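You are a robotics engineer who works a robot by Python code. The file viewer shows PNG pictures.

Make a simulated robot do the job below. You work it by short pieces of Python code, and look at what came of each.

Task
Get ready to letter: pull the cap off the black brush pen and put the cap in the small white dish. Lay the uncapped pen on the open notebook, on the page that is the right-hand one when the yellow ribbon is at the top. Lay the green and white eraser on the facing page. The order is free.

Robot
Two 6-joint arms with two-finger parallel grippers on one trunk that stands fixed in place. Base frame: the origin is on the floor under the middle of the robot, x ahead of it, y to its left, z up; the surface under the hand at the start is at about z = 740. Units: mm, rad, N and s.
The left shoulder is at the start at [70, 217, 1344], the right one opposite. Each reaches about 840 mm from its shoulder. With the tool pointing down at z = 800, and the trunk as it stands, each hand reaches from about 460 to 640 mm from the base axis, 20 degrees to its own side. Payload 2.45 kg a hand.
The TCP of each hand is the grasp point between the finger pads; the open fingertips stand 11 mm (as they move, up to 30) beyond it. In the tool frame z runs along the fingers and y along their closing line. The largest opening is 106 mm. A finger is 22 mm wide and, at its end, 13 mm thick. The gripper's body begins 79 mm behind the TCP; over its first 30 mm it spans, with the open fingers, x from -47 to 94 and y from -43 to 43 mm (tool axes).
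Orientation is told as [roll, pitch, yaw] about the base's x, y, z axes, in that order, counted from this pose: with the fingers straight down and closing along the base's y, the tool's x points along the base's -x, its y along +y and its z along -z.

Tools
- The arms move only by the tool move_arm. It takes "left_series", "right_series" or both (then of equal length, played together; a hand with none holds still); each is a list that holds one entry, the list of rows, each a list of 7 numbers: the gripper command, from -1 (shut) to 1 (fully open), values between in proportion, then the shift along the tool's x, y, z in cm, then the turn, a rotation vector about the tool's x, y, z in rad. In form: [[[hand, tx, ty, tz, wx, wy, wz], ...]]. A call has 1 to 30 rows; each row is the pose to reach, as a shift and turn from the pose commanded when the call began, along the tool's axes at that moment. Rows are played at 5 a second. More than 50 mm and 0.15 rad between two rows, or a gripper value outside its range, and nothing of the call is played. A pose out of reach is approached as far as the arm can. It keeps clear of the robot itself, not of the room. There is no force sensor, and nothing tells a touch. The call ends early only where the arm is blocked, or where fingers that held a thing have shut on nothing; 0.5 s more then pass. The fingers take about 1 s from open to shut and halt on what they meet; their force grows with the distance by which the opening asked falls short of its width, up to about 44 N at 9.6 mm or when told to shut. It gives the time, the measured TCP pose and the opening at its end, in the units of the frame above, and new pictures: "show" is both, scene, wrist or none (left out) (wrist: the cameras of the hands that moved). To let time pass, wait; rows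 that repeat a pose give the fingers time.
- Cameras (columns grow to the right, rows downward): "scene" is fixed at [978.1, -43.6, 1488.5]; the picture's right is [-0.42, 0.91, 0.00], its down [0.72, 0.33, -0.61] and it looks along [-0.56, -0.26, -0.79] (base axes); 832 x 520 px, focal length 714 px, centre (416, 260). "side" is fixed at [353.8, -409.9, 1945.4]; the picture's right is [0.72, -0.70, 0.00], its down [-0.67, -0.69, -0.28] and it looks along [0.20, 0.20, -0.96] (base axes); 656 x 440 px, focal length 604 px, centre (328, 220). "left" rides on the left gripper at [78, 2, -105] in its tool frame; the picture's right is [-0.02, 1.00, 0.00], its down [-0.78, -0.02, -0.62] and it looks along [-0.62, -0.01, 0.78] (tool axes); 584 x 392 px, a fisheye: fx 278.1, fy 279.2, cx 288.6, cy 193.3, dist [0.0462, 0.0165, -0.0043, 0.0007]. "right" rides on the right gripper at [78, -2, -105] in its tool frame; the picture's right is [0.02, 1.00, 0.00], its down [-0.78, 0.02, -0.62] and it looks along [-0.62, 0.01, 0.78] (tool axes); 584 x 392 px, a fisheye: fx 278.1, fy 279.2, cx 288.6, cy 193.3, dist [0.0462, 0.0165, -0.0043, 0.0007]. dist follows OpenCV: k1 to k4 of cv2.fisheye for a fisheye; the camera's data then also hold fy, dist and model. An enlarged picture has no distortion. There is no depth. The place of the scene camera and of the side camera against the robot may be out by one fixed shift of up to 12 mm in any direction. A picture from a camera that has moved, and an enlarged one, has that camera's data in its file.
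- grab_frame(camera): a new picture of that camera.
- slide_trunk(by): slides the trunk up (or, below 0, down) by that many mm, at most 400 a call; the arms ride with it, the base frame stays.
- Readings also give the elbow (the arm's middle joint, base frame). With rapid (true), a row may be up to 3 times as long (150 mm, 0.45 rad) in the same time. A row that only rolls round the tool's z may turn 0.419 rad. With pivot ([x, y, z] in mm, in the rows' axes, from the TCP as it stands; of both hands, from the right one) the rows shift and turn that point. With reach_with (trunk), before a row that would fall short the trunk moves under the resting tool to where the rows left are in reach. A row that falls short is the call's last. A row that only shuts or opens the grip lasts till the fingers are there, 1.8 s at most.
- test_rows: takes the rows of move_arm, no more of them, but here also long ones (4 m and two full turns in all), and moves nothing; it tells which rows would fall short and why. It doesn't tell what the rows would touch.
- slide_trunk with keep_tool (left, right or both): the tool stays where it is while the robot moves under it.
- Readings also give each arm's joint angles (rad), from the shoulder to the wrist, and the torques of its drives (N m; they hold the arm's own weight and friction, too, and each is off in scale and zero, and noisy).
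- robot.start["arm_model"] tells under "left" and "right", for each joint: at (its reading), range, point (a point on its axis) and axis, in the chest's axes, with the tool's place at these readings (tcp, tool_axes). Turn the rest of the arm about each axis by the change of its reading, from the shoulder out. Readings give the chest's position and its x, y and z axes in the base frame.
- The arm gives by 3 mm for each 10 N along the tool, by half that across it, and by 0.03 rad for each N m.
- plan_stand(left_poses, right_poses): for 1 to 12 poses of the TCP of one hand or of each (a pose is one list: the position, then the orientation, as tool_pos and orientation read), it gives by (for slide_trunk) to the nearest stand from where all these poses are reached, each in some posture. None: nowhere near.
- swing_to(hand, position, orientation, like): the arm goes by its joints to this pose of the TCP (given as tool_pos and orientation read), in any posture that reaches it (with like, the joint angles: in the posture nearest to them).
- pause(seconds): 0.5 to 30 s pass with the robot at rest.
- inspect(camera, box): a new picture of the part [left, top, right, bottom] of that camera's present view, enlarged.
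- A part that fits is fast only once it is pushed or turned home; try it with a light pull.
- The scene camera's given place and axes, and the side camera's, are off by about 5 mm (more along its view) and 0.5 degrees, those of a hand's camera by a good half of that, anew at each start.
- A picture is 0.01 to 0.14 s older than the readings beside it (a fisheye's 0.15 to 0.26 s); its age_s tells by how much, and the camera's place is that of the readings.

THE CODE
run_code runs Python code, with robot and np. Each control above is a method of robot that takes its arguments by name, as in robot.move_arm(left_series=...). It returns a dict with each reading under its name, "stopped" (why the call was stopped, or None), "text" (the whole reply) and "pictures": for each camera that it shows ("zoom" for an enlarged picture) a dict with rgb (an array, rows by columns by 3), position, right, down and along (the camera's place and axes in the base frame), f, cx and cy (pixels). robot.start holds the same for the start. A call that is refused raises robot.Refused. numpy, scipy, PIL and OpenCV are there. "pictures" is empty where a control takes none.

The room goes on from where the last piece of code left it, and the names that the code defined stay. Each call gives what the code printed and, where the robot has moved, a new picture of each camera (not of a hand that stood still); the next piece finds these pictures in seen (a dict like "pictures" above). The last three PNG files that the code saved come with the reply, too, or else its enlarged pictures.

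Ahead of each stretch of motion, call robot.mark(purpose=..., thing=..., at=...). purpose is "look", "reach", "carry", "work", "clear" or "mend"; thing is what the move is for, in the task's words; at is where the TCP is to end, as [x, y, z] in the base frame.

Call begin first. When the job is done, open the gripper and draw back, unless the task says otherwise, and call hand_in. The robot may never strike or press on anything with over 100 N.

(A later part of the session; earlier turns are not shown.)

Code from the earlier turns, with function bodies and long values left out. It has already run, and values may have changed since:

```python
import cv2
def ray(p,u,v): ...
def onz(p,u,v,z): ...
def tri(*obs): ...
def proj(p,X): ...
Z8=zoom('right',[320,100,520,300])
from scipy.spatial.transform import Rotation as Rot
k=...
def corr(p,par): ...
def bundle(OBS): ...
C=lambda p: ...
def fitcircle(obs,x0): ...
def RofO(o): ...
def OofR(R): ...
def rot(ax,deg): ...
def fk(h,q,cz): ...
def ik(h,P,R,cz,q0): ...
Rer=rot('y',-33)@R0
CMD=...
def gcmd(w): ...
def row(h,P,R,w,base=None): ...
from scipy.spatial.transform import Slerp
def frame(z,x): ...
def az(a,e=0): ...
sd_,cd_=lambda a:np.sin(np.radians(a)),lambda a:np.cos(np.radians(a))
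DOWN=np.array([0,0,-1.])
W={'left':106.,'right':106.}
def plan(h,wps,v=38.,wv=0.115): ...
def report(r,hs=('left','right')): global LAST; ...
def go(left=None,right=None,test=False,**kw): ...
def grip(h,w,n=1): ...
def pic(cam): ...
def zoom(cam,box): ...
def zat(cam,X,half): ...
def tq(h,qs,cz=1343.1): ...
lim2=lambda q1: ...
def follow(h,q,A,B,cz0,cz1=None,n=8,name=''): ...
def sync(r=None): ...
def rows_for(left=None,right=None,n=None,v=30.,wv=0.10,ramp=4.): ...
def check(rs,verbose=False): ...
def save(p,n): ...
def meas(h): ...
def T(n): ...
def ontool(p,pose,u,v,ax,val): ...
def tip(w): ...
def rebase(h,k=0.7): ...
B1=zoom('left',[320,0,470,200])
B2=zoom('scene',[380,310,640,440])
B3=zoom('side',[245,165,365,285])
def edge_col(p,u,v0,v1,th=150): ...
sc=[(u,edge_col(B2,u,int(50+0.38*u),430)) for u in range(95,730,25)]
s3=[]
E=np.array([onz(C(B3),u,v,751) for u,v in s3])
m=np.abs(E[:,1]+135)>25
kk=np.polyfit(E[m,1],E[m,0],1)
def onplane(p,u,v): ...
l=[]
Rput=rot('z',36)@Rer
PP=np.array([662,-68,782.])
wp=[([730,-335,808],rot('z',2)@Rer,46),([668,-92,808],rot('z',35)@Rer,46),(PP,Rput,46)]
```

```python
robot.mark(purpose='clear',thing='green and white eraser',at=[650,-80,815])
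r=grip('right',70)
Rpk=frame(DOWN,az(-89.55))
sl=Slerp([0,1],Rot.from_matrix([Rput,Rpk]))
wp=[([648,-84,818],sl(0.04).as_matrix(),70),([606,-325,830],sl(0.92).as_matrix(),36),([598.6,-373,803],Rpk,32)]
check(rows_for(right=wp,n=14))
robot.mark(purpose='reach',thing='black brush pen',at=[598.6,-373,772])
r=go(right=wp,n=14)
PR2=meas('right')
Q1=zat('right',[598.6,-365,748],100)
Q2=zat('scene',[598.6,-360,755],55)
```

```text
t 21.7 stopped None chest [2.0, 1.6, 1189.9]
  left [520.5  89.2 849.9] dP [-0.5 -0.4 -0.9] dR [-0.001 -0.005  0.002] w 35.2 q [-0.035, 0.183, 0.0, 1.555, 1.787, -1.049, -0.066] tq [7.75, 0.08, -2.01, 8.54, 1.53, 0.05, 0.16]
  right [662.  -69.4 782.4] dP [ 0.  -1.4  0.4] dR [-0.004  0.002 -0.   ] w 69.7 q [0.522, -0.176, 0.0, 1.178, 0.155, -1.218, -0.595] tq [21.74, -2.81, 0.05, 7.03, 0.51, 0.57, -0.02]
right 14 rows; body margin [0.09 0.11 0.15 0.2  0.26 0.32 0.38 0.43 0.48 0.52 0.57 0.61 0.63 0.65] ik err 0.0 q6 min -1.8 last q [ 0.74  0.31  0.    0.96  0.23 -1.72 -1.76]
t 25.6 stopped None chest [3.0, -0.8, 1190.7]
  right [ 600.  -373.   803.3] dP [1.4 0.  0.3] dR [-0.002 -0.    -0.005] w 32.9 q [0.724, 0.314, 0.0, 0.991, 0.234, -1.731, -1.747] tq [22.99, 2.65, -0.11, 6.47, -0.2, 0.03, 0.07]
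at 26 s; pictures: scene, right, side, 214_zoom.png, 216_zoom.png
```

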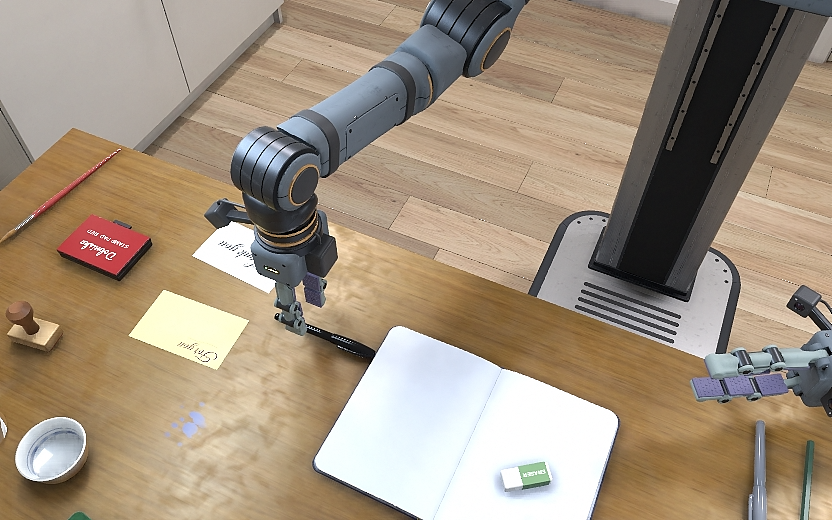

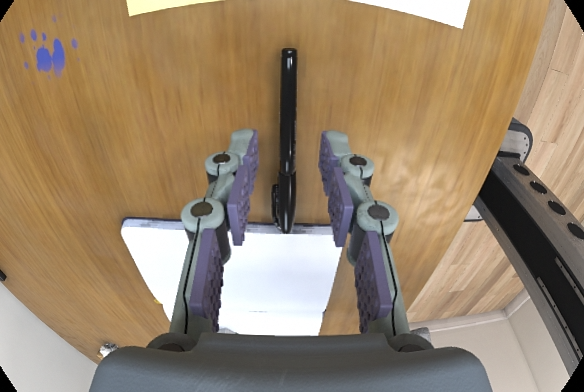

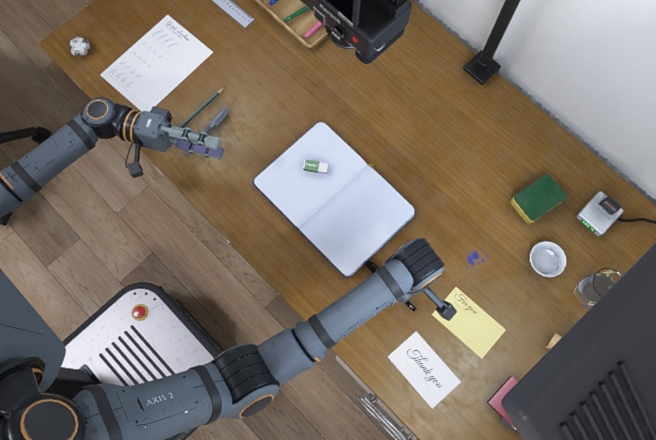

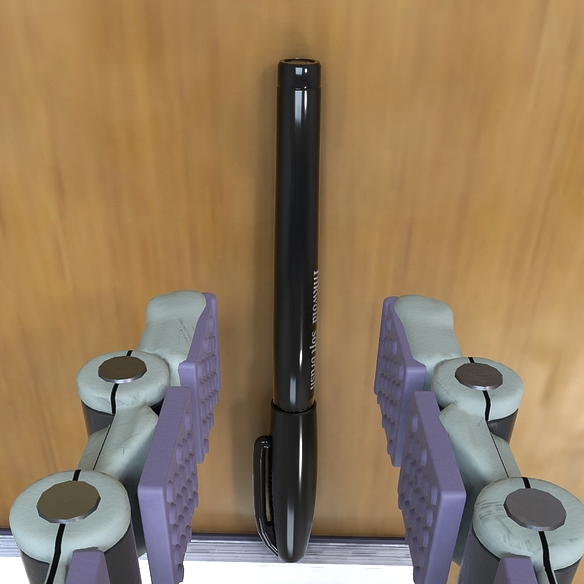

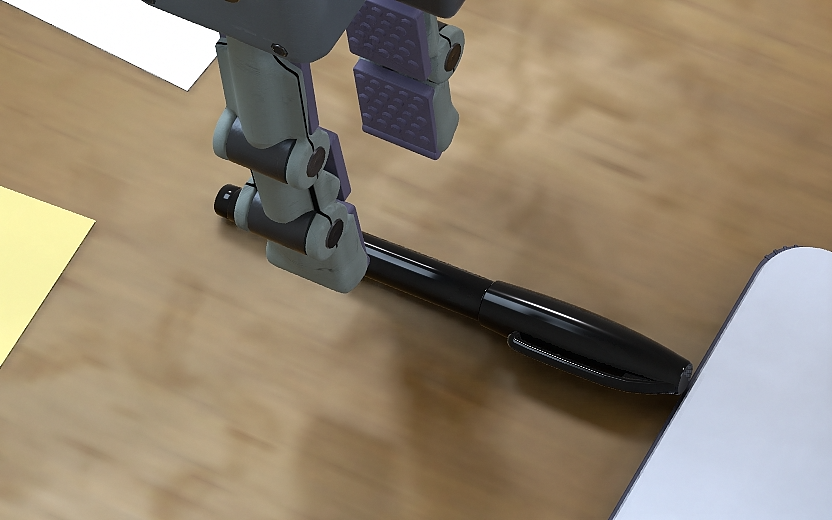

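```python
Q3=zoom('right',[10,0,150,100]);Q4=zoom('right',[420,0,500,70])
for n,uv,z in [('tail',(299,62),745),('mid',(297,250),746),('mouth',(294,403),747),('end',(291,552),748)]:
    X=onz(C(Q1),*uv,z);print(n,X.round(1),(PR2[1].T@(X-PR2[0])).round(1))
print('barrel d',np.linalg.norm(onz(C(Q1),275,250,746)-onz(C(Q1),319,250,746)))
X=tri((C(Q2),363,129),(C(Q1),385,298))[0];print(PR2[1].T@(X-PR2[0]),X)
X=tri((C(Q2),436,158),(C(Q1),375,391))[0];print(PR2[1].T@(X-PR2[0]),X)
print(proj(C(Q3),T('yB')),proj(C(Q3),T('wd1')),proj(C(Q3),T('wd3')),proj(C(Q4),T('wB')))
```

```text
tail [ 598.4 -420.3  745. ] [47.2  1.7 58.4]
mid [ 598.  -381.3  746. ] [ 8.2  2.  57.3]
mouth [ 597.9 -338.7  747. ] [-34.4   2.   56.2]
end [ 597.8 -282.1  748. ] [-91.    1.9  55.1]
barrel d 10.36249540643548
[10.481 19.734 27.921] [ 580.3 -383.6  775.4]
[-11.318  19.564  27.377] [ 580.4 -361.8  775.9]
[661.61  435.882] [371.823 471.203] [259.781 486.478] [259.867 286.426]
at 26 s; pictures: 218_zoom.png, 219_zoom.png
```

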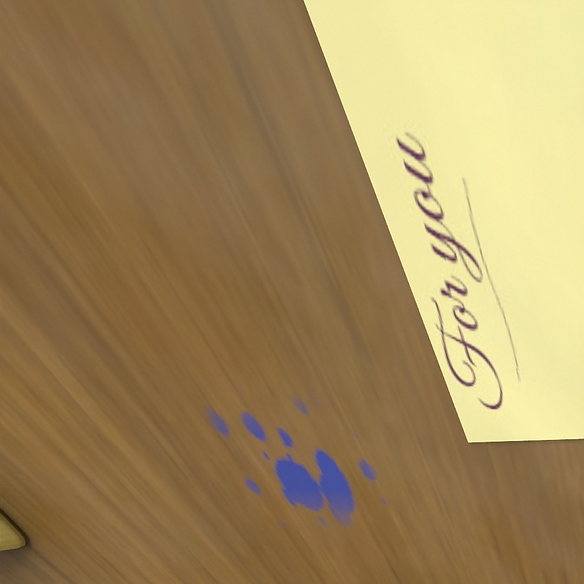

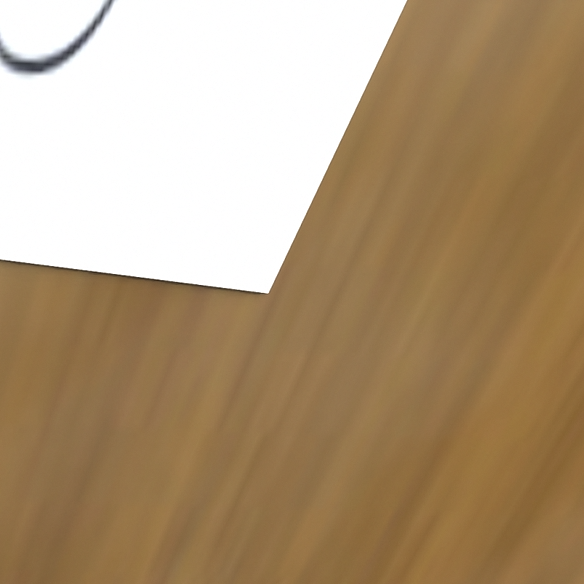

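```python
PK=np.array([597.2,-373,771.8])
robot.mark(purpose='reach',thing='black brush pen',at=list(map(float,PK)))
r=go(right=[(PK,Rpk,24)],n=5)
r=grip('right',0)
PR3=meas('right')
Q5=zat('right',[598.6,-360,748],110)
Q6=zat('scene',[598.6,-360,750],55)
```

```text
t 27.2 stopped None chest [3.0, -0.8, 1190.7]
  right [ 597.2 -371.7  770.5] dP [ 0.   1.3 -1.3] dR [0.001 0.004 0.003] w 22.7 q [0.716, 0.302, 0.0, 0.902, 0.225, -1.642, -1.766] tq [23.24, 3.56, -0.2, 6.59, -0.03, 0.01, 0.02]
t 28.2 stopped None chest [3.0, -0.8, 1190.7]
  left [521.6  89.8 851.7] dP [0.6 0.2 0.9] dR [ 0.001 -0.004  0.002] w 35.2 q [-0.035, 0.183, 0.0, 1.555, 1.787, -1.049, -0.066] tq [7.66, 0.49, -1.81, 8.55, 1.56, 0.07, 0.16]
  right [ 597.6 -371.6  771.5] dP [ 0.4  1.4 -0.3] dR [ 0.002 -0.001  0.002] w 10.1 q [0.709, 0.305, 0.0, 0.916, 0.234, -1.642, -1.766] tq [23.3, 2.64, 0.07, 6.7, -0.06, 0.0, 0.0]
at 28 s; pictures: scene, right, side, 224_zoom.png, 226_zoom.png
```

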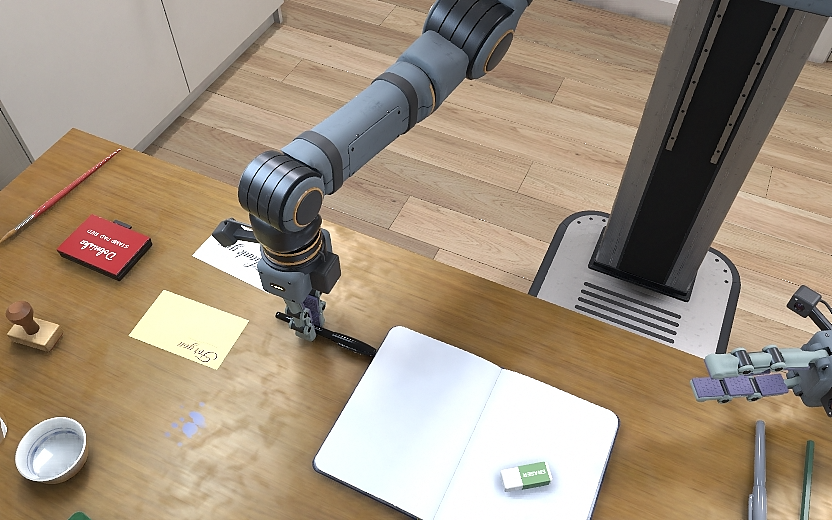

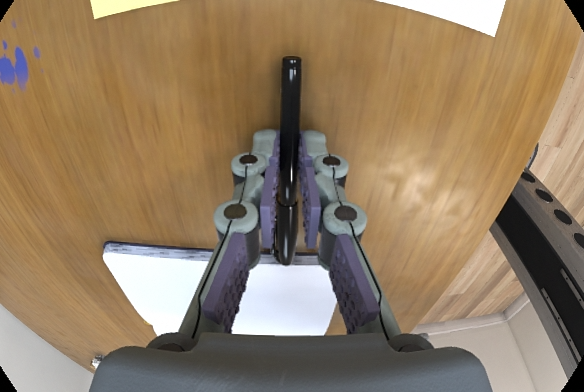

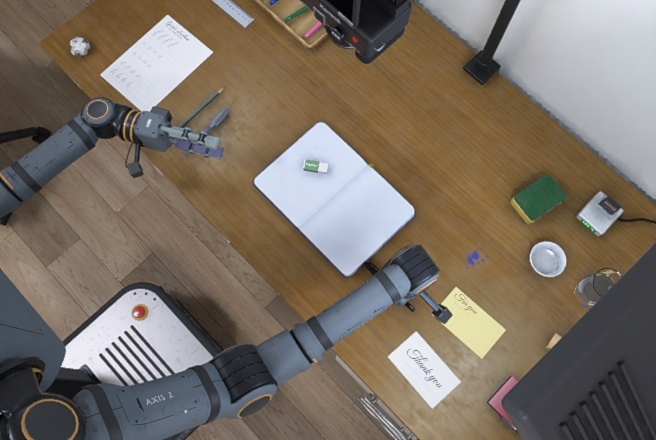

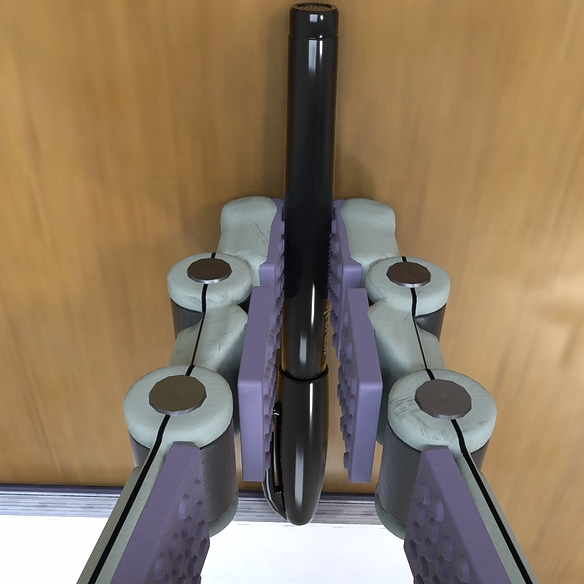

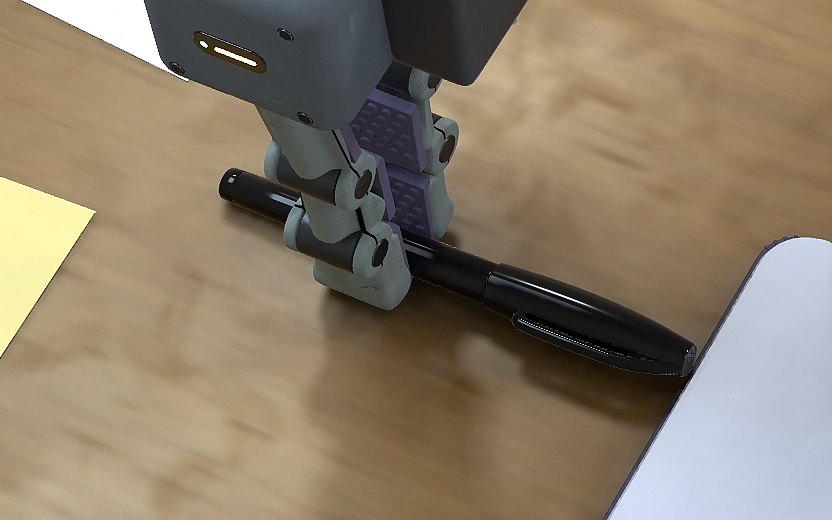

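```python
a=-68;D=az(a);N=az(a+90)
RhR=frame(DOWN,D);RhL=frame(D,az(a-90))
TL=np.array([618,-78,840.])
PRm=TL+58*D+[0,0,23.6]
wr=[(PK+[0,-1,26],Rpk,0),(PRm+[0,-70,-4],frame(DOWN,az(-73)),0),(PRm,RhR,0)]
wl=[(TL-80*D,RhL,34)]
check(rows_for(right=wr,left=wl,n=14))
check(rows_for(left=[(TL-30*D,RhL,30)]))
check(rows_for(right=wr+[(TL+14*D+[0,0,22],RhR,30)]))
robot.mark(purpose='carry',thing='black brush pen',at=list(map(float,PRm)))
r=go(right=wr,left=wl,n=14)
PR4=meas('right');PL4=meas('left')
M1=zat('left',TL-10*D,90)
M2=zat('scene',TL-10*D,55)
M3=zat('right',TL-10*D,90)
```

```text
left 14 rows; body margin [0.36 0.34 0.32 0.3  0.28 0.26 0.24 0.23 0.21 0.2  0.19 0.18 0.18 0.18] ik err 0.0 q6 min -1.17 last q [ 0.32 -0.04  0.    1.09  1.6  -1.17 -0.17]
right 14 rows; body margin [0.64 0.65 0.64 0.61 0.58 0.54 0.49 0.44 0.4  0.35 0.31 0.27 0.24 0.23] ik err 0.0 q6 min -1.82 last q [ 0.92 -0.16  0.    0.88 -0.1  -1.8  -1.85]
left 8 rows; body margin [0.34 0.28 0.23 0.18 0.15 0.12 0.11 0.1 ] ik err 0.0 q6 min -1.12 last q [ 0.42 -0.13  0.    0.95  1.55 -1.12 -0.22]
right 13 rows; body margin [0.64 0.64 0.62 0.58 0.53 0.47 0.41 0.36 0.31 0.25 0.2  0.15 0.13] ik err 0.0 q6 min -1.83 last q [ 0.86 -0.25  0.    0.95 -0.17 -1.83 -1.81]
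t 30.2 stopped stopped in row 8 (right hand): the held thing left the tool; the commanded pose is now the measured one chest [5.1, 0.1, 1191.8]
  left [557.7  38.9 844.4] dP [-30.3  42.7   4.4] dR [-0.006 -0.002  0.061] w 35.2 q [0.145, 0.044, 0.0, 1.347, 1.66, -1.138, -0.091] tq [9.7, -1.27, -1.97, 8.62, 1.48, 0.0, 0.21]
  right [ 632.1 -266.9  851.9] dP [  -7.6 -135.1  -11.7] dR [-0.005  0.002 -0.189] w 0.0 q [0.84, 0.098, 0.0, 0.993, 0.063, -1.833, -1.824] tq [24.65, 0.23, -0.07, 6.62, 0.02, 0.0, 0.08]
t: 30.2
left_tool_pos: [557.7, 38.9, 844.4]
left_orientation: [-1.577, 0.0, 0.445]
left_gripper_width: 35.2
left_joint angles: [0.145, 0.044, 0.0, 1.347, 1.66, -1.138, -0.091]
left_joint torques: [9.7, -1.27, -1.97, 8.62, 1.48, 0.0, 0.21]
left_elbow: [143.2, 230.8, 899.5]
right_tool_pos: [632.1, -266.9, 851.9]
right_orientation: [0.003, 0.004, 1.766]
right_gripper_width: 0.0
right_joint angles: [0.84, 0.098, 0.0, 0.993, 0.063, -1.833, -1.824]
right_joint torques: [24.65, 0.23, -0.07, 6.62, 0.02, 0.0, 0.08]
right_elbow: [306.0, -244.3, 1013.6]
left joints allow a turn about the tool's z of: [2.793, -2.967]
right joints allow a turn about the tool's z of: [4.712, -1.047]
trunk travel left (down, up): [-664.0, 276.0]
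chest position: [5.1, 0.1, 1191.8]
chest axes: [[1.0, -0.0001, -0.0036], [0.0001, 1.0, -0.0001], [0.0036, 0.0001, 1.0]]
stopped in row 8 (right hand): the held thing left the tool; the commanded pose is now the measured one
Traceback (most recent call last):
  File "code34", line 12, in <module>
    r=go(right=wr,left=wl,n=14)
  File "code13", line 40, in go
    if r['stopped']: print(r['text']);raise RuntimeError('stopped')
                                      ^^^^^^^^^^^^^^^^^^^^^^^^^^^^^
RuntimeError: stopped
at 30 s; pictures: scene, right, left, side
```

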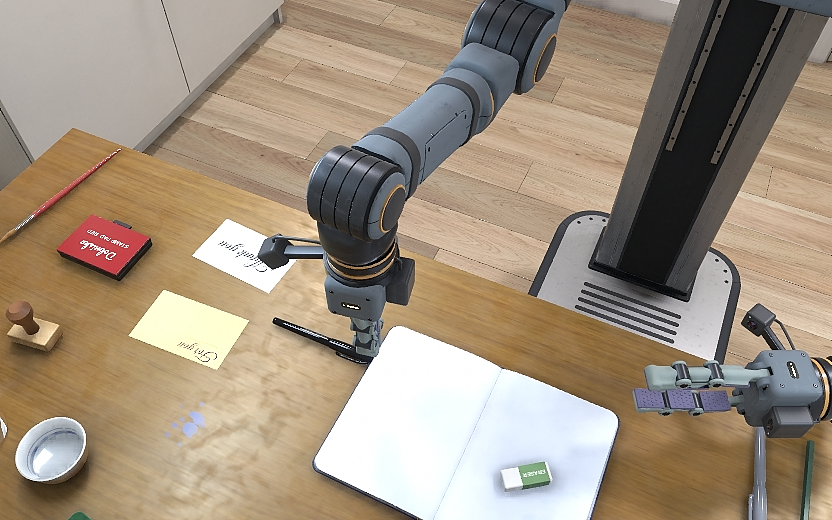

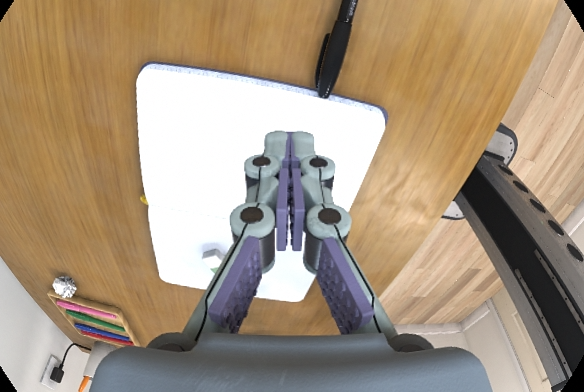

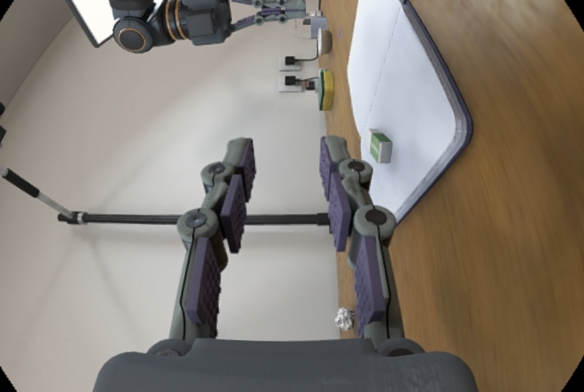

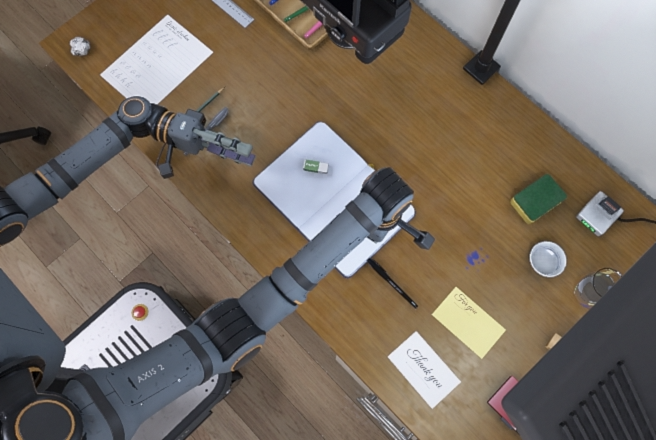

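```python
sync();W.update(left=35.,right=0.)
print('before',[onz(C(Q2),*uv,z).round(1) for uv,z in [((221,201),745),((486,304),747),((686,378),749)]])
print('gripped',[onz(C(Q6),*uv,z).round(1) for uv,z in [((226,184),745),((491,286),747),((691,358),749)]])
for n,a_,b_ in [('tail',(226,184),(314,8)),('mouth',(491,286),(304,372)),('end',(691,358),(300,515))]:
    X,e=tri((C(Q6),*a_),(C(Q5),*b_));print(n,X,e,(PR3[1].T@(X-PR3[0])).round(1))
print('pad tip',[ontool(Q5,PR3,*uv,0,11) for uv in [(283,199),(335,200),(277,266),(344,268)]], ontool(Q6,PR3,433,240,1,5.1))
N1=zoom('scene',[260,285,400,375]);N2=zoom('side',[345,240,435,320]);N3=zoom('right',[270,0,400,130])
```

```text
before [array([ 599.8, -420.2,  745. ]), array([ 599.2, -339.8,  747. ]), array([ 598., -282.,  749.])]
gripped [array([ 597.2, -420.2,  745. ]), array([ 596.3, -339.9,  747. ]), array([ 594.7, -282.3,  749. ])]
tail [ 596.6 -420.6  744.1] [0.1, 0.1] [49.   1.5 27.3]
mouth [ 596.4 -339.2  748.3] [0.6, 0.6] [-32.4   0.9  23.3]
end [ 595.2 -282.3  749.1] [0.4, 0.4] [-89.3   1.5  22.6]
pad tip [array([11. , -4. , 29.6]), array([11. ,  7.3, 29.6]), array([11. , -4.3,  1.9]), array([11. ,  8. ,  1.6])] [-12.7   5.1  20.5]
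at 30 s; pictures: 231_zoom.png, 232_zoom.png, 233_zoom.png
```

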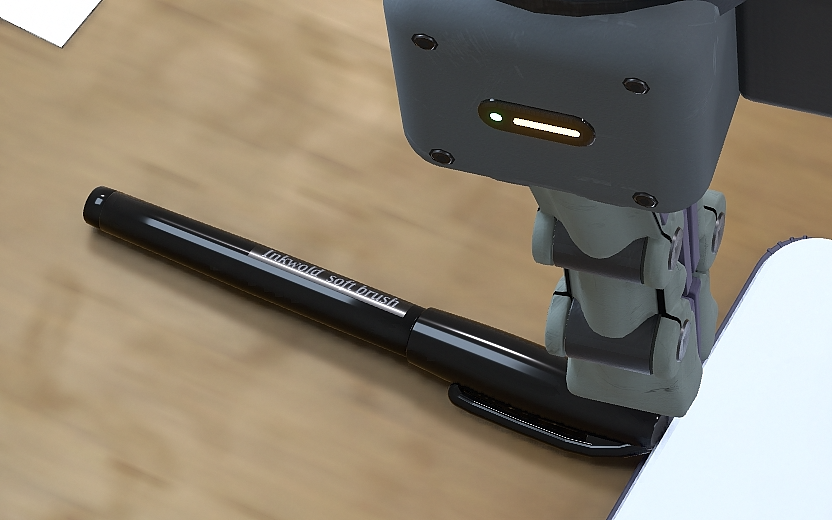

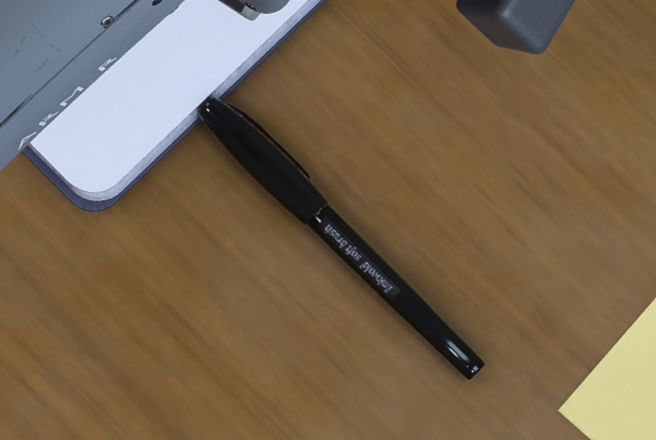

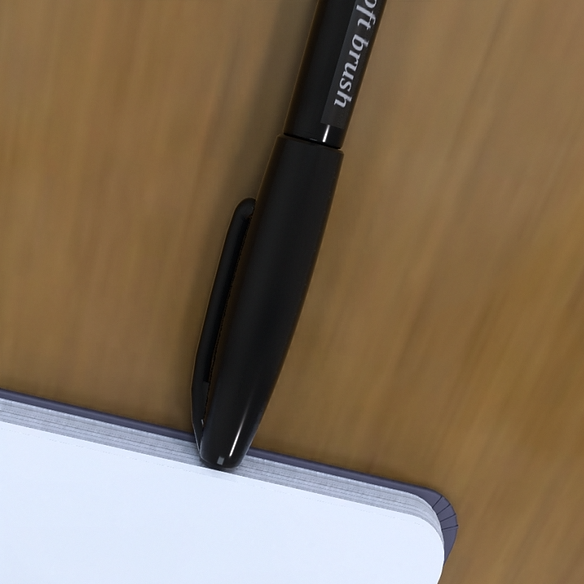

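```python
pr=pic('right');Pn,Rn=meas('right')
def moved(p,A,B):
    q={k:v for k,v in p.items() if k!='rgb'};M=B[1]@A[1].T
    for k in('right','down','along'): q[k]=M@np.array(p[k])
    q['position']=B[0]+M@(np.array(p['position'])-A[0]);return q
for pose,a_,b_ in [(PR3,(94,19),(495,37)),(PR2,(129.5,16),(464,28))]:
    c=C(moved(pr,(Pn,Rn),pose))
    d=np.linalg.norm(onz(c,*a_,740.6)-onz(c,*b_,740.6));d0=np.linalg.norm(T('yC')-T('wB'));h=c['position'][2]-740.6
    print(d,d0,'cam higher than read by',h*(d0/d-1),onz(c,*a_,740.6)-T('yC'),onz(c,*b_,740.6)-T('wB'))
print([ontool(Q1,PR2,*uv,0,11) for uv in [(216,294),(385,298)]])
print('tail',tri((C(N1),90,205),(C(N2),477,372)))
print('mouth',tri((C(N1),416,334),(C(N2),317,213),(C(N3),313,142)))
print('end',tri((C(N1),662,432),(C(N2),207,104),(C(N3),219,461)))
print([onz(C(N3),*uv,z).round(1) for uv,z in [((351,0),746),((315,135),746.5),((219,455),748)]])
N4=zoom('right',[240,115,340,215])
save(cv2.resize(Q6['rgb'][170:340,270:520],None,fx=3,fy=3,interpolation=cv2.INTER_CUBIC),'a');save(cv2.resize(Q5['rgb'][170:400,200:420],None,fx=3,fy=3,interpolation=cv2.INTER_CUBIC),'b');save(N4,'c')
```

```text
200.44774661275056 198.1028520743707 cam higher than read by -1.5535001274641633 [ 1.521 -0.343 -0.4  ] [-0.821  0.472  0.3  ]
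198.65126488470153 198.1028520743707 cam higher than read by -0.4552139634086009 [ 0.915 -0.389 -0.4  ] [ 0.366 -0.451  0.3  ]
[array([ 11. , -14.1,  27.3]), array([11. , 19.6, 26.9])]
tail (array([ 605.4, -419.6,  744.2]), [0.4, 0.4])
mouth (array([ 605.9, -337.3,  747.7]), [1.1, 1.1, 1.9])
end (array([ 606. , -279.8,  749.5]), [0.2, 1.8, 1.8])
[array([ 606.5, -355.3,  746. ]), array([ 606. , -336.5,  746.5]), array([ 606.7, -278.8,  748. ])]
at 30 s; pictures: a.png, b.png, c.png
```

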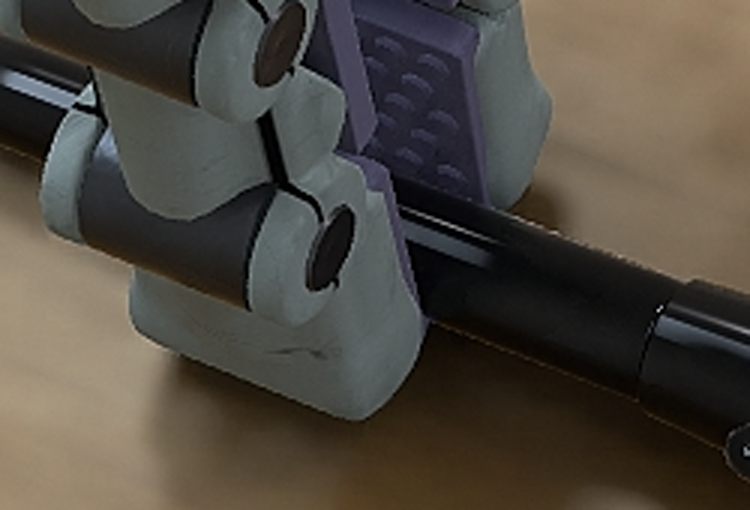

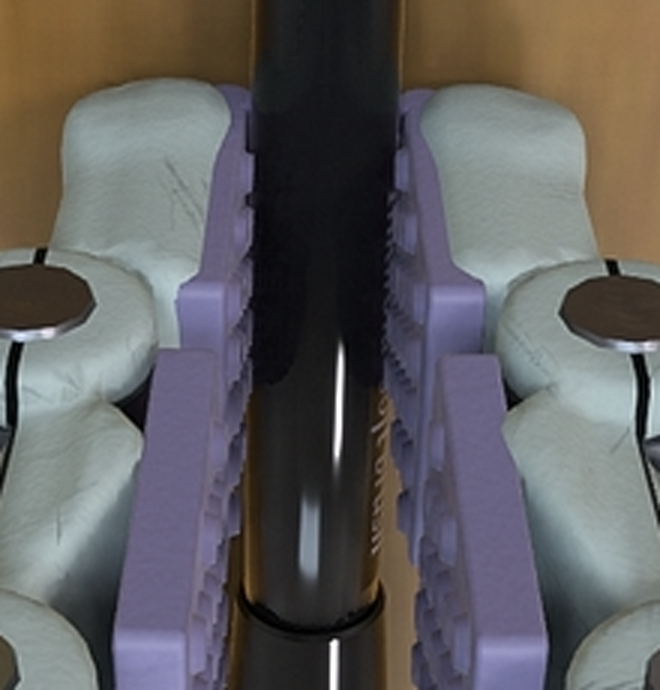

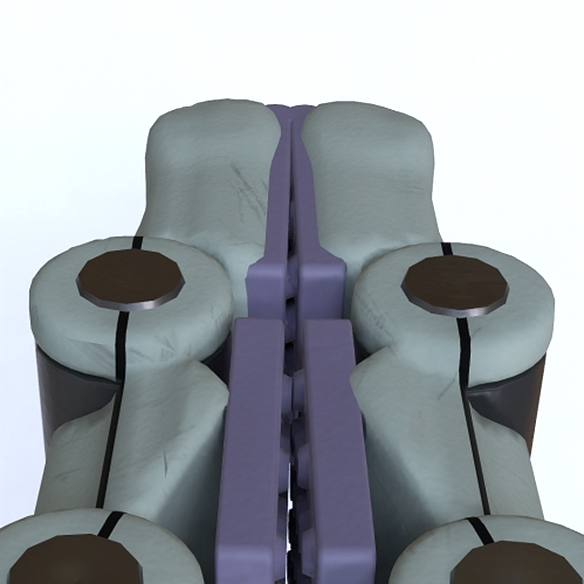

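```python
print([onz(C(N1),*uv,z).round(1) for uv,z in [((90,205),745),((416,334),747),((662,432),749)]])
Rpk=frame(DOWN,az(-90.2))
PK=np.array([606.3,-362,771.0])
robot.mark(purpose='mend',thing='black brush pen',at=list(map(float,PK)))
r=go(right=[([607.5,-357,806],Rpk,30),(PK,Rpk,24)],n=10)
Q7=zat('right',[606,-352,748],110)
r=grip('right',6,n=3)
Q8=zat('right',[606,-352,748],110)
Q9=zat('scene',[606,-360,750],55)
```

```text
[array([ 606. , -419.5,  745. ]), array([ 605.7, -338.7,  747. ]), array([ 605.9, -280.1,  749. ])]
t 32.5 stopped None chest [3.4, -1.5, 1192.0]
  right [ 604.6 -363.6  770.4] dP [-1.7 -1.6 -0.6] dR [-0.002  0.001  0.005] w 24.1 q [0.737, 0.279, 0.0, 0.878, 0.204, -1.628, -1.749] tq [23.22, 2.93, -0.04, 6.73, -0.02, 0.07, 0.03]
t 33.8 stopped None chest [3.3, -1.5, 1192.0]
  left [557.4  38.7 844.5] dP [-0.3 -0.2  0.1] dR [ 0.002  0.004 -0.001] w 35.2 q [0.145, 0.044, 0.0, 1.347, 1.658, -1.138, -0.091] tq [10.34, -1.77, -1.87, 8.64, 1.59, -0.04, 0.17]
  right [ 604.4 -363.7  770.6] dP [-1.9 -1.7 -0.4] dR [-0.002  0.002  0.005] w 10.8 q [0.738, 0.279, 0.0, 0.874, 0.204, -1.628, -1.751] tq [24.12, 3.1, -0.1, 6.23, -0.11, 0.03, -0.01]
at 34 s; pictures: scene, right, side, 239_zoom.png, 242_zoom.png, 244_zoom.png
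```

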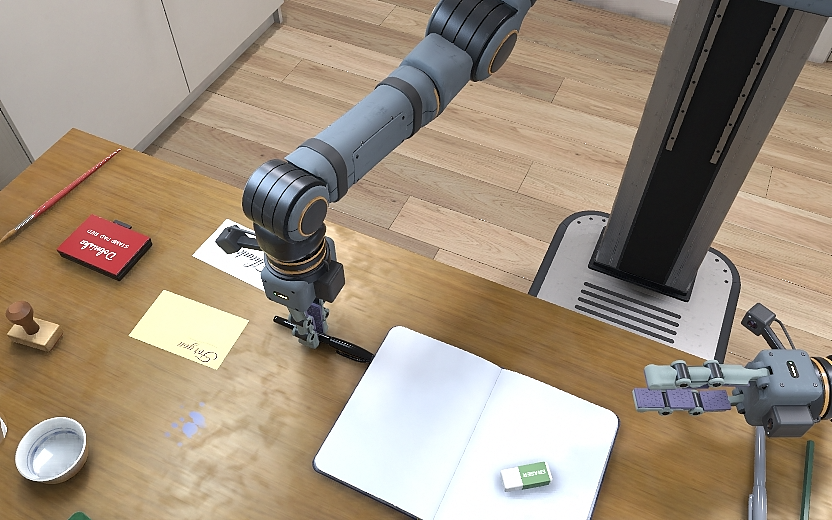

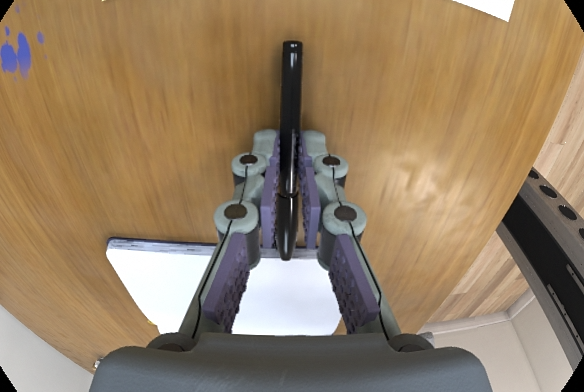

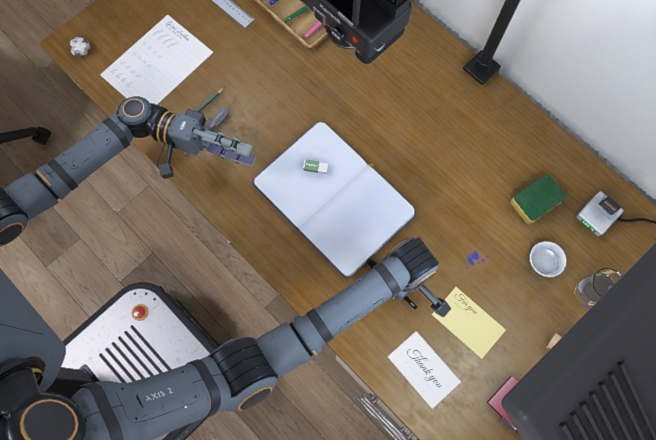

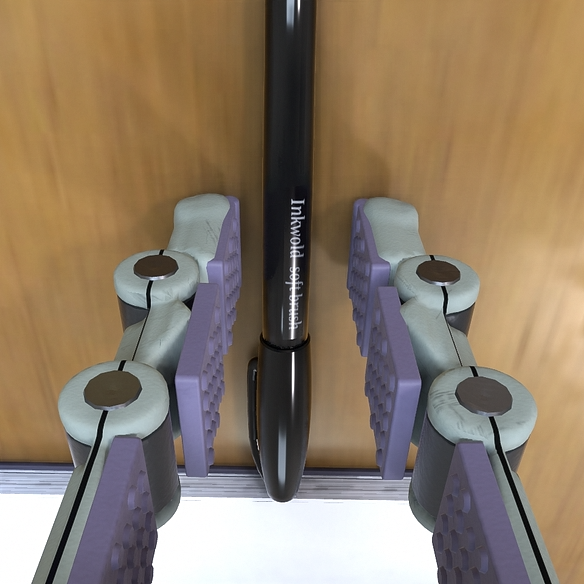

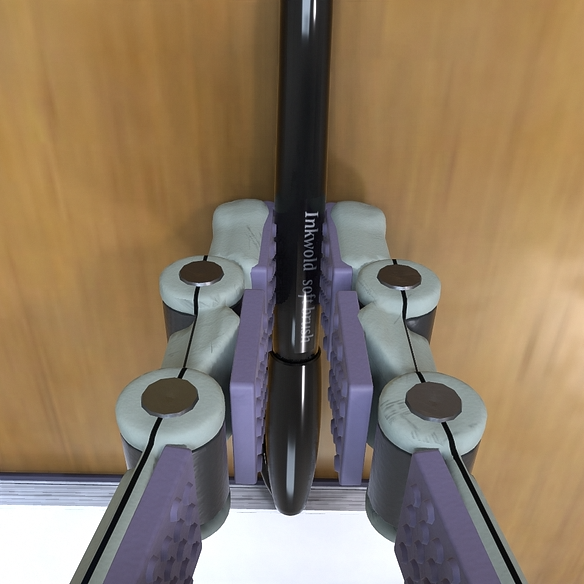

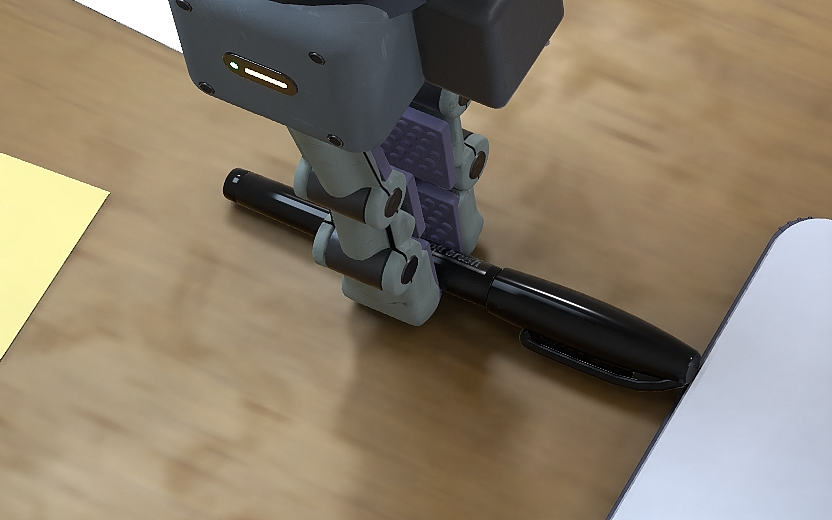

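```python
PR5=meas('right')
robot.mark(purpose='carry',thing='black brush pen',at=list(map(float,PK+[0,-3,20])))
r=go(right=[(PK+[0,-3,20],Rpk,6)],n=5)
Qa=zat('right',[606,-355,768],110)
Qb=zat('scene',[606,-360,765],55)
```

```text
t 35.2 stopped None chest [3.2, -1.5, 1192.0]
  right [ 606.1 -365.   789.7] dP [-0.2  0.  -1.3] dR [-0.002  0.001  0.005] w 10.8 q [0.744, 0.29, 0.0, 0.925, 0.211, -1.684, -1.747] tq [23.97, 2.62, -0.13, 6.51, -0.18, 0.07, -0.05]
at 35 s; pictures: scene, right, side, 249_zoom.png, 251_zoom.png
```

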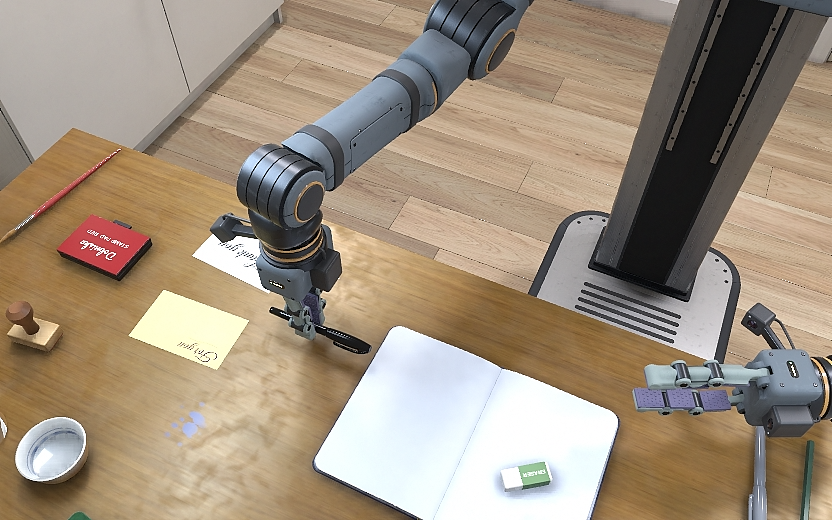

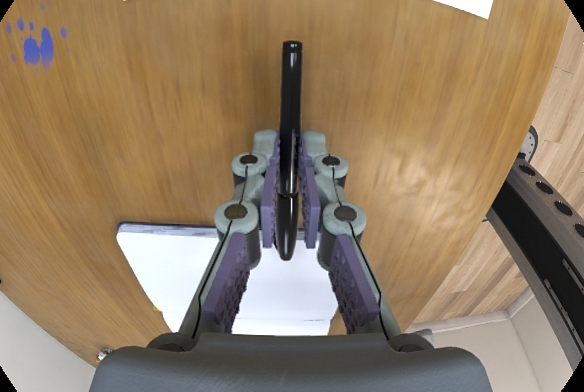

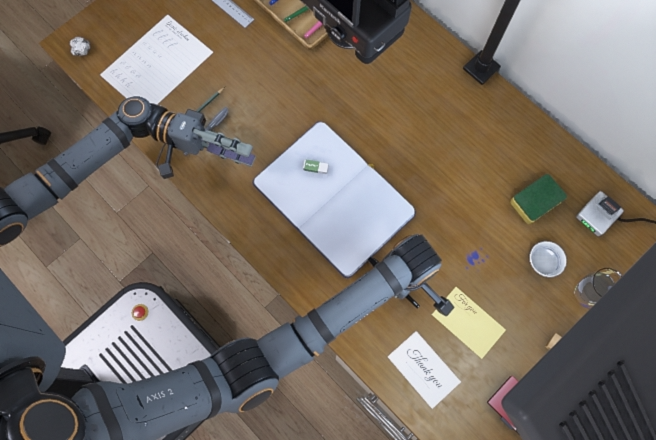

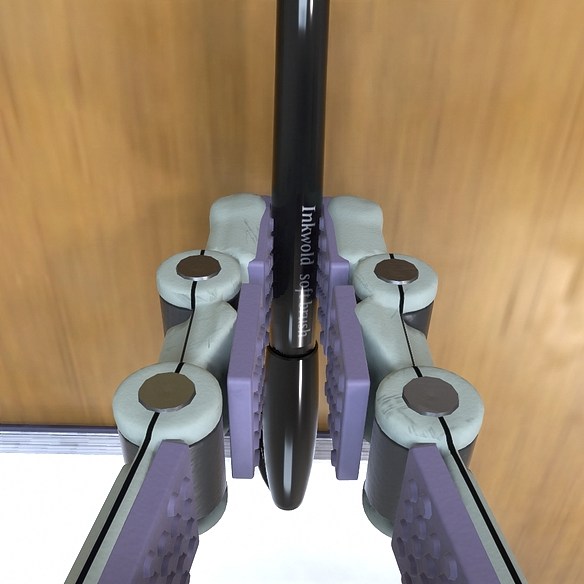

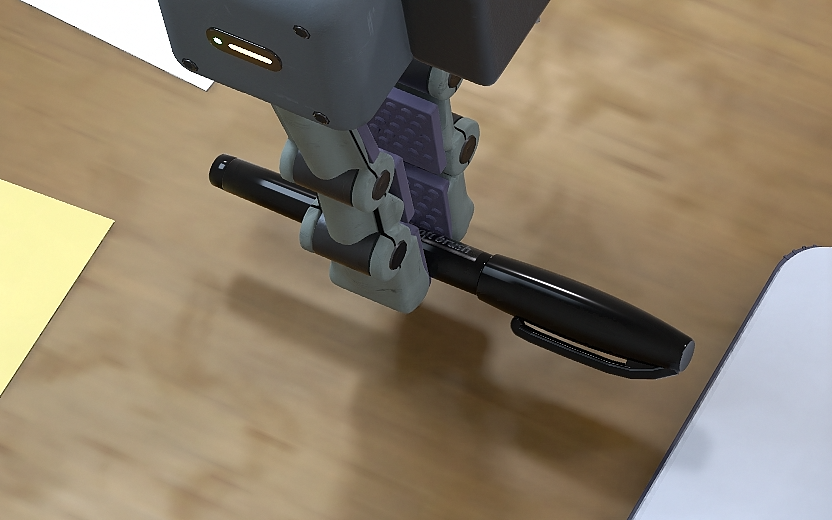

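```python
g=N3['rgb'].astype(float);prof=[]
for v in range(160,440,15):
    u0=int(313+(219-313)*(v-142)/(461-142));rr=g[v,u0:u0+60,0];i=np.argmax(rr>75)
    X=onz(C(N3),u0+i-.5,v,748);prof.append((round(-279.3-X[1],1),round(606.3-X[0],2)))
print([tuple(map(float,p)) for p in prof])
def RL(roll,Dv=None):
    Dv=D if Dv is None else Dv
    return frame(Dv,-N*cd_(roll)+np.array([0,0,1.])*sd_(roll))
Dp=az(a,-1.3)
PRm=TL+54*D+[0,0,22.7]
wr=[(PRm+[-22,-170,-28],frame(DOWN,az(-85)),6),(PRm,RhR,6)]
wl=[(TL-75*Dp,RL(15,Dp),35)]
check(rows_for(right=wr,left=wl,n=13))
robot.mark(purpose='carry',thing='black brush pen',at=list(map(float,PRm)))
r=go(right=wr,left=wl,n=13)
M1=zat('left',TL-10*D,90)
M2=zat('scene',TL+10*D,55)
M3=zat('right',TL-10*D,90)
```

```text
[(54.7, 5.95), (52.5, 6.25), (50.1, 6.38), (47.8, 6.51), (45.4, 6.64), (42.9, 6.77), (40.4, 6.91), (37.9, 7.05), (35.3, 7.19), (32.6, 7.14), (29.9, 7.09), (27.2, 7.23), (24.4, 7.19), (21.5, 6.94), (18.6, 6.89), (15.6, 6.63), (12.5, 6.37), (9.4, 6.11), (5.4, 1.91)]
left 13 rows; body margin [0.23 0.23 0.22 0.21 0.2  0.2  0.19 0.19 0.18 0.18 0.17 0.17 0.17] ik err 0.0 q6 min -1.16 last q [ 0.33 -0.05  0.    1.1   1.56 -1.16  0.12]
right 13 rows; body margin [0.61 0.59 0.55 0.52 0.48 0.44 0.41 0.37 0.33 0.29 0.26 0.23 0.22] ik err 0.0 q6 min -1.85 last q [ 0.91 -0.17  0.    0.88 -0.11 -1.8  -1.84]
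t 39.0 stopped None chest [4.4, -0.1, 1191.7]
  left [590.1  -9.9 842.3] dP [ 0.2 -1.4  0.6] dR [-0.001  0.005  0.002] w 35.2 q [0.309, -0.056, 0.0, 1.141, 1.546, -1.162, 0.14] tq [12.27, -3.12, -1.9, 8.2, 1.6, -0.08, 0.16]
  right [ 636.8 -128.2  862.3] dP [-1.4 -0.1 -0.4] dR [-0.002  0.001 -0.005] w 10.8 q [0.888, -0.173, 0.0, 0.934, -0.115, -1.824, -1.847] tq [25.31, -2.56, -0.03, 6.71, -0.2, -0.04, -0.02]
at 39 s; pictures: scene, right, left, side, 256_zoom.png, 258_zoom.png, 260_zoom.png
```

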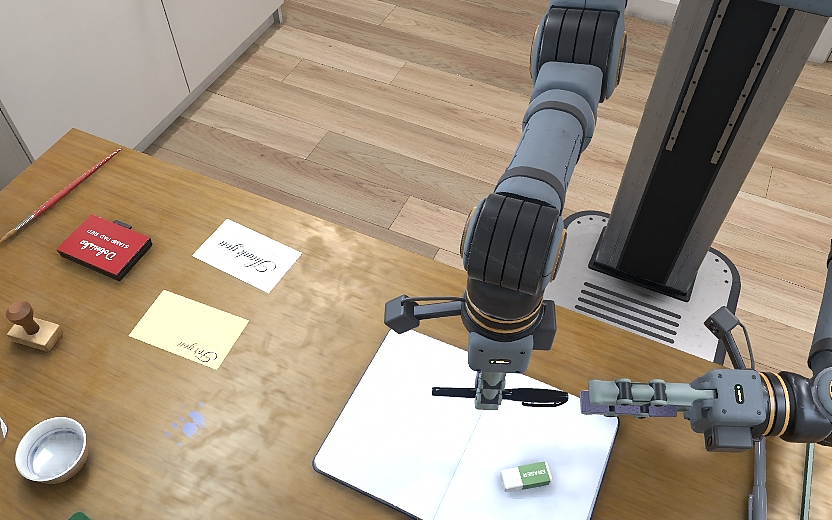

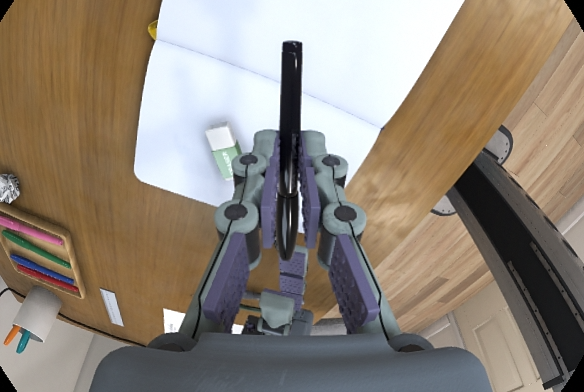

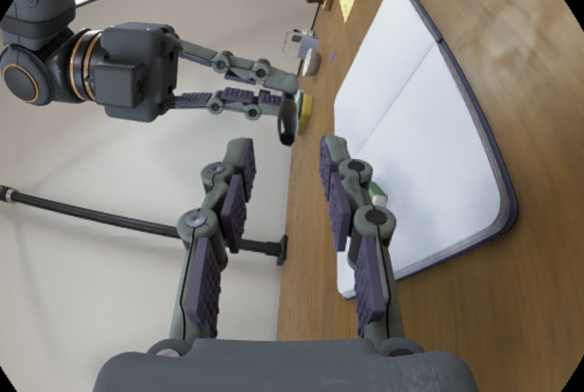

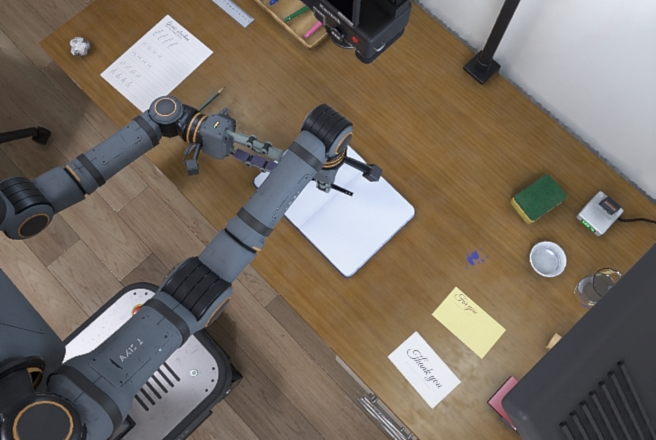

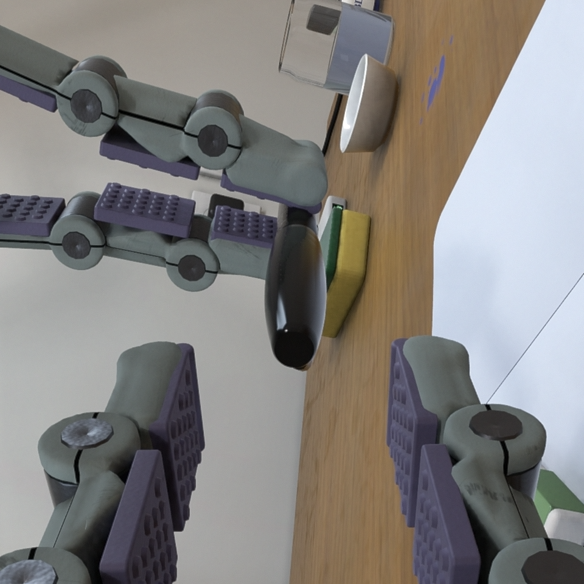

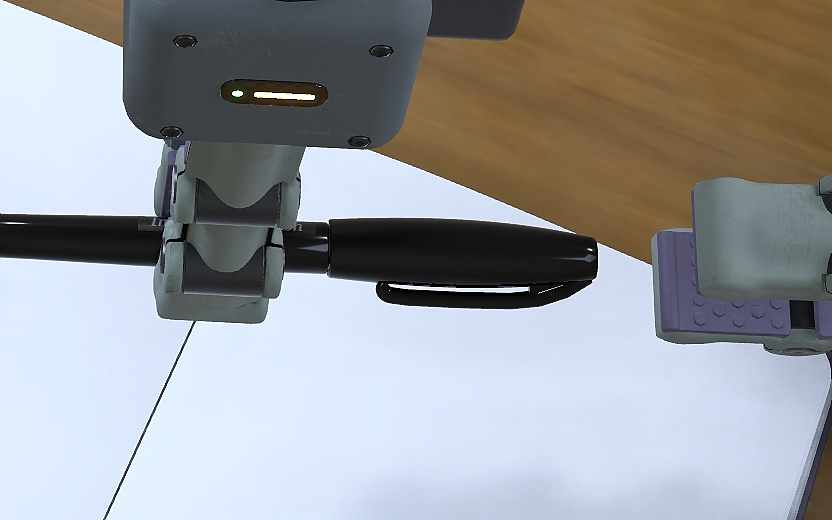

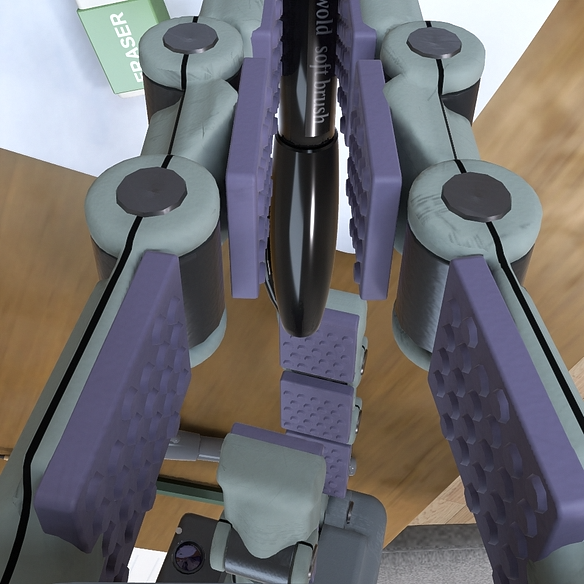

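```python
PL4=meas('left');PR4=meas('right')
def inL(X,P=None):
    P=P or PL4;return (P[1].T@(X-P[0])).round(1)
pts={}
for n,a_,b_ in [('end',(597,257),(293,348)),('mouth',(330,248),(297,238)),('lo c',(659,232),(394,340)),('lo f',(663,331),(387,446)),('up c',(692,190),(192,345)),('up f',(696,290),(204,449))]:
    X,e=tri((C(M2),*a_),(C(M1),*b_));pts[n]=X;print(n,X,e,inL(X),inL(X,PR4))
ft=np.mean([pts[k] for k in('lo c','lo f','up c','up f')],0);print('tips',inL(ft))
```

```text
end [605.5 -52.3 841. ] [0.1, 0.1] [ 1.6  0.7 45.1] [-82.1   0.9  21.2]
mouth [ 625.7 -105.9  839. ] [1.0, 1.0] [  2.8   1.6 102.4] [-24.8   2.   23.3]
lo c [585.5 -41.7 825.8] [0.2, 0.2] [11.5 19.6 28.1] [-99.4  15.6  36.4]
lo f [605.5 -33.3 820.4] [0.9, 0.9] [-10.9  19.   28. ] [-99.8  -6.1  41.8]
up c [594.1 -38.6 861.6] [0.5, 0.5] [ 12.1 -17.4  27.6] [-99.    6.5   0.6]
up f [613.4 -30.3 856. ] [1.3, 1.3] [ -9.6 -17.5  27.3] [-99.6 -14.5   6.2]
tips [ 0.8  0.9 27.8]
at 39 s; pictures: none, as the robot has not moved
```

```python
Pl,Rl=CMD['left']
PLg=Pl+Rl@np.array([1.2,0.2,46.0])
robot.mark(purpose='reach',thing='cap of the black brush pen',at=list(map(float,PLg)))
check(rows_for(left=[(PLg,Rl,27)],n=6))
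r=go(left=[(PLg,Rl,27)],n=6)
M4=zat('left',TL,80)
M5=zat('scene',TL+10*D,55)
```

```text
left 6 rows; body margin [0.16 0.14 0.13 0.11 0.1  0.1 ] ik err 0.0 q6 min -1.16 last q [ 0.41 -0.13  0.    0.98  1.51 -1.11  0.07]
t 40.6 stopped None chest [4.5, -0.3, 1191.7]
  left [606.9 -51.9 841.2] dP [ 0.9 -0.3  0.4] dR [-0.004  0.004  0.   ] w 27.0 q [0.391, -0.138, 0.0, 1.011, 1.503, -1.115, 0.089] tq [12.71, -5.19, -1.67, 8.43, 1.52, -0.03, 0.24]
at 41 s; pictures: scene, left, side, 265_zoom.png, 267_zoom.png
```

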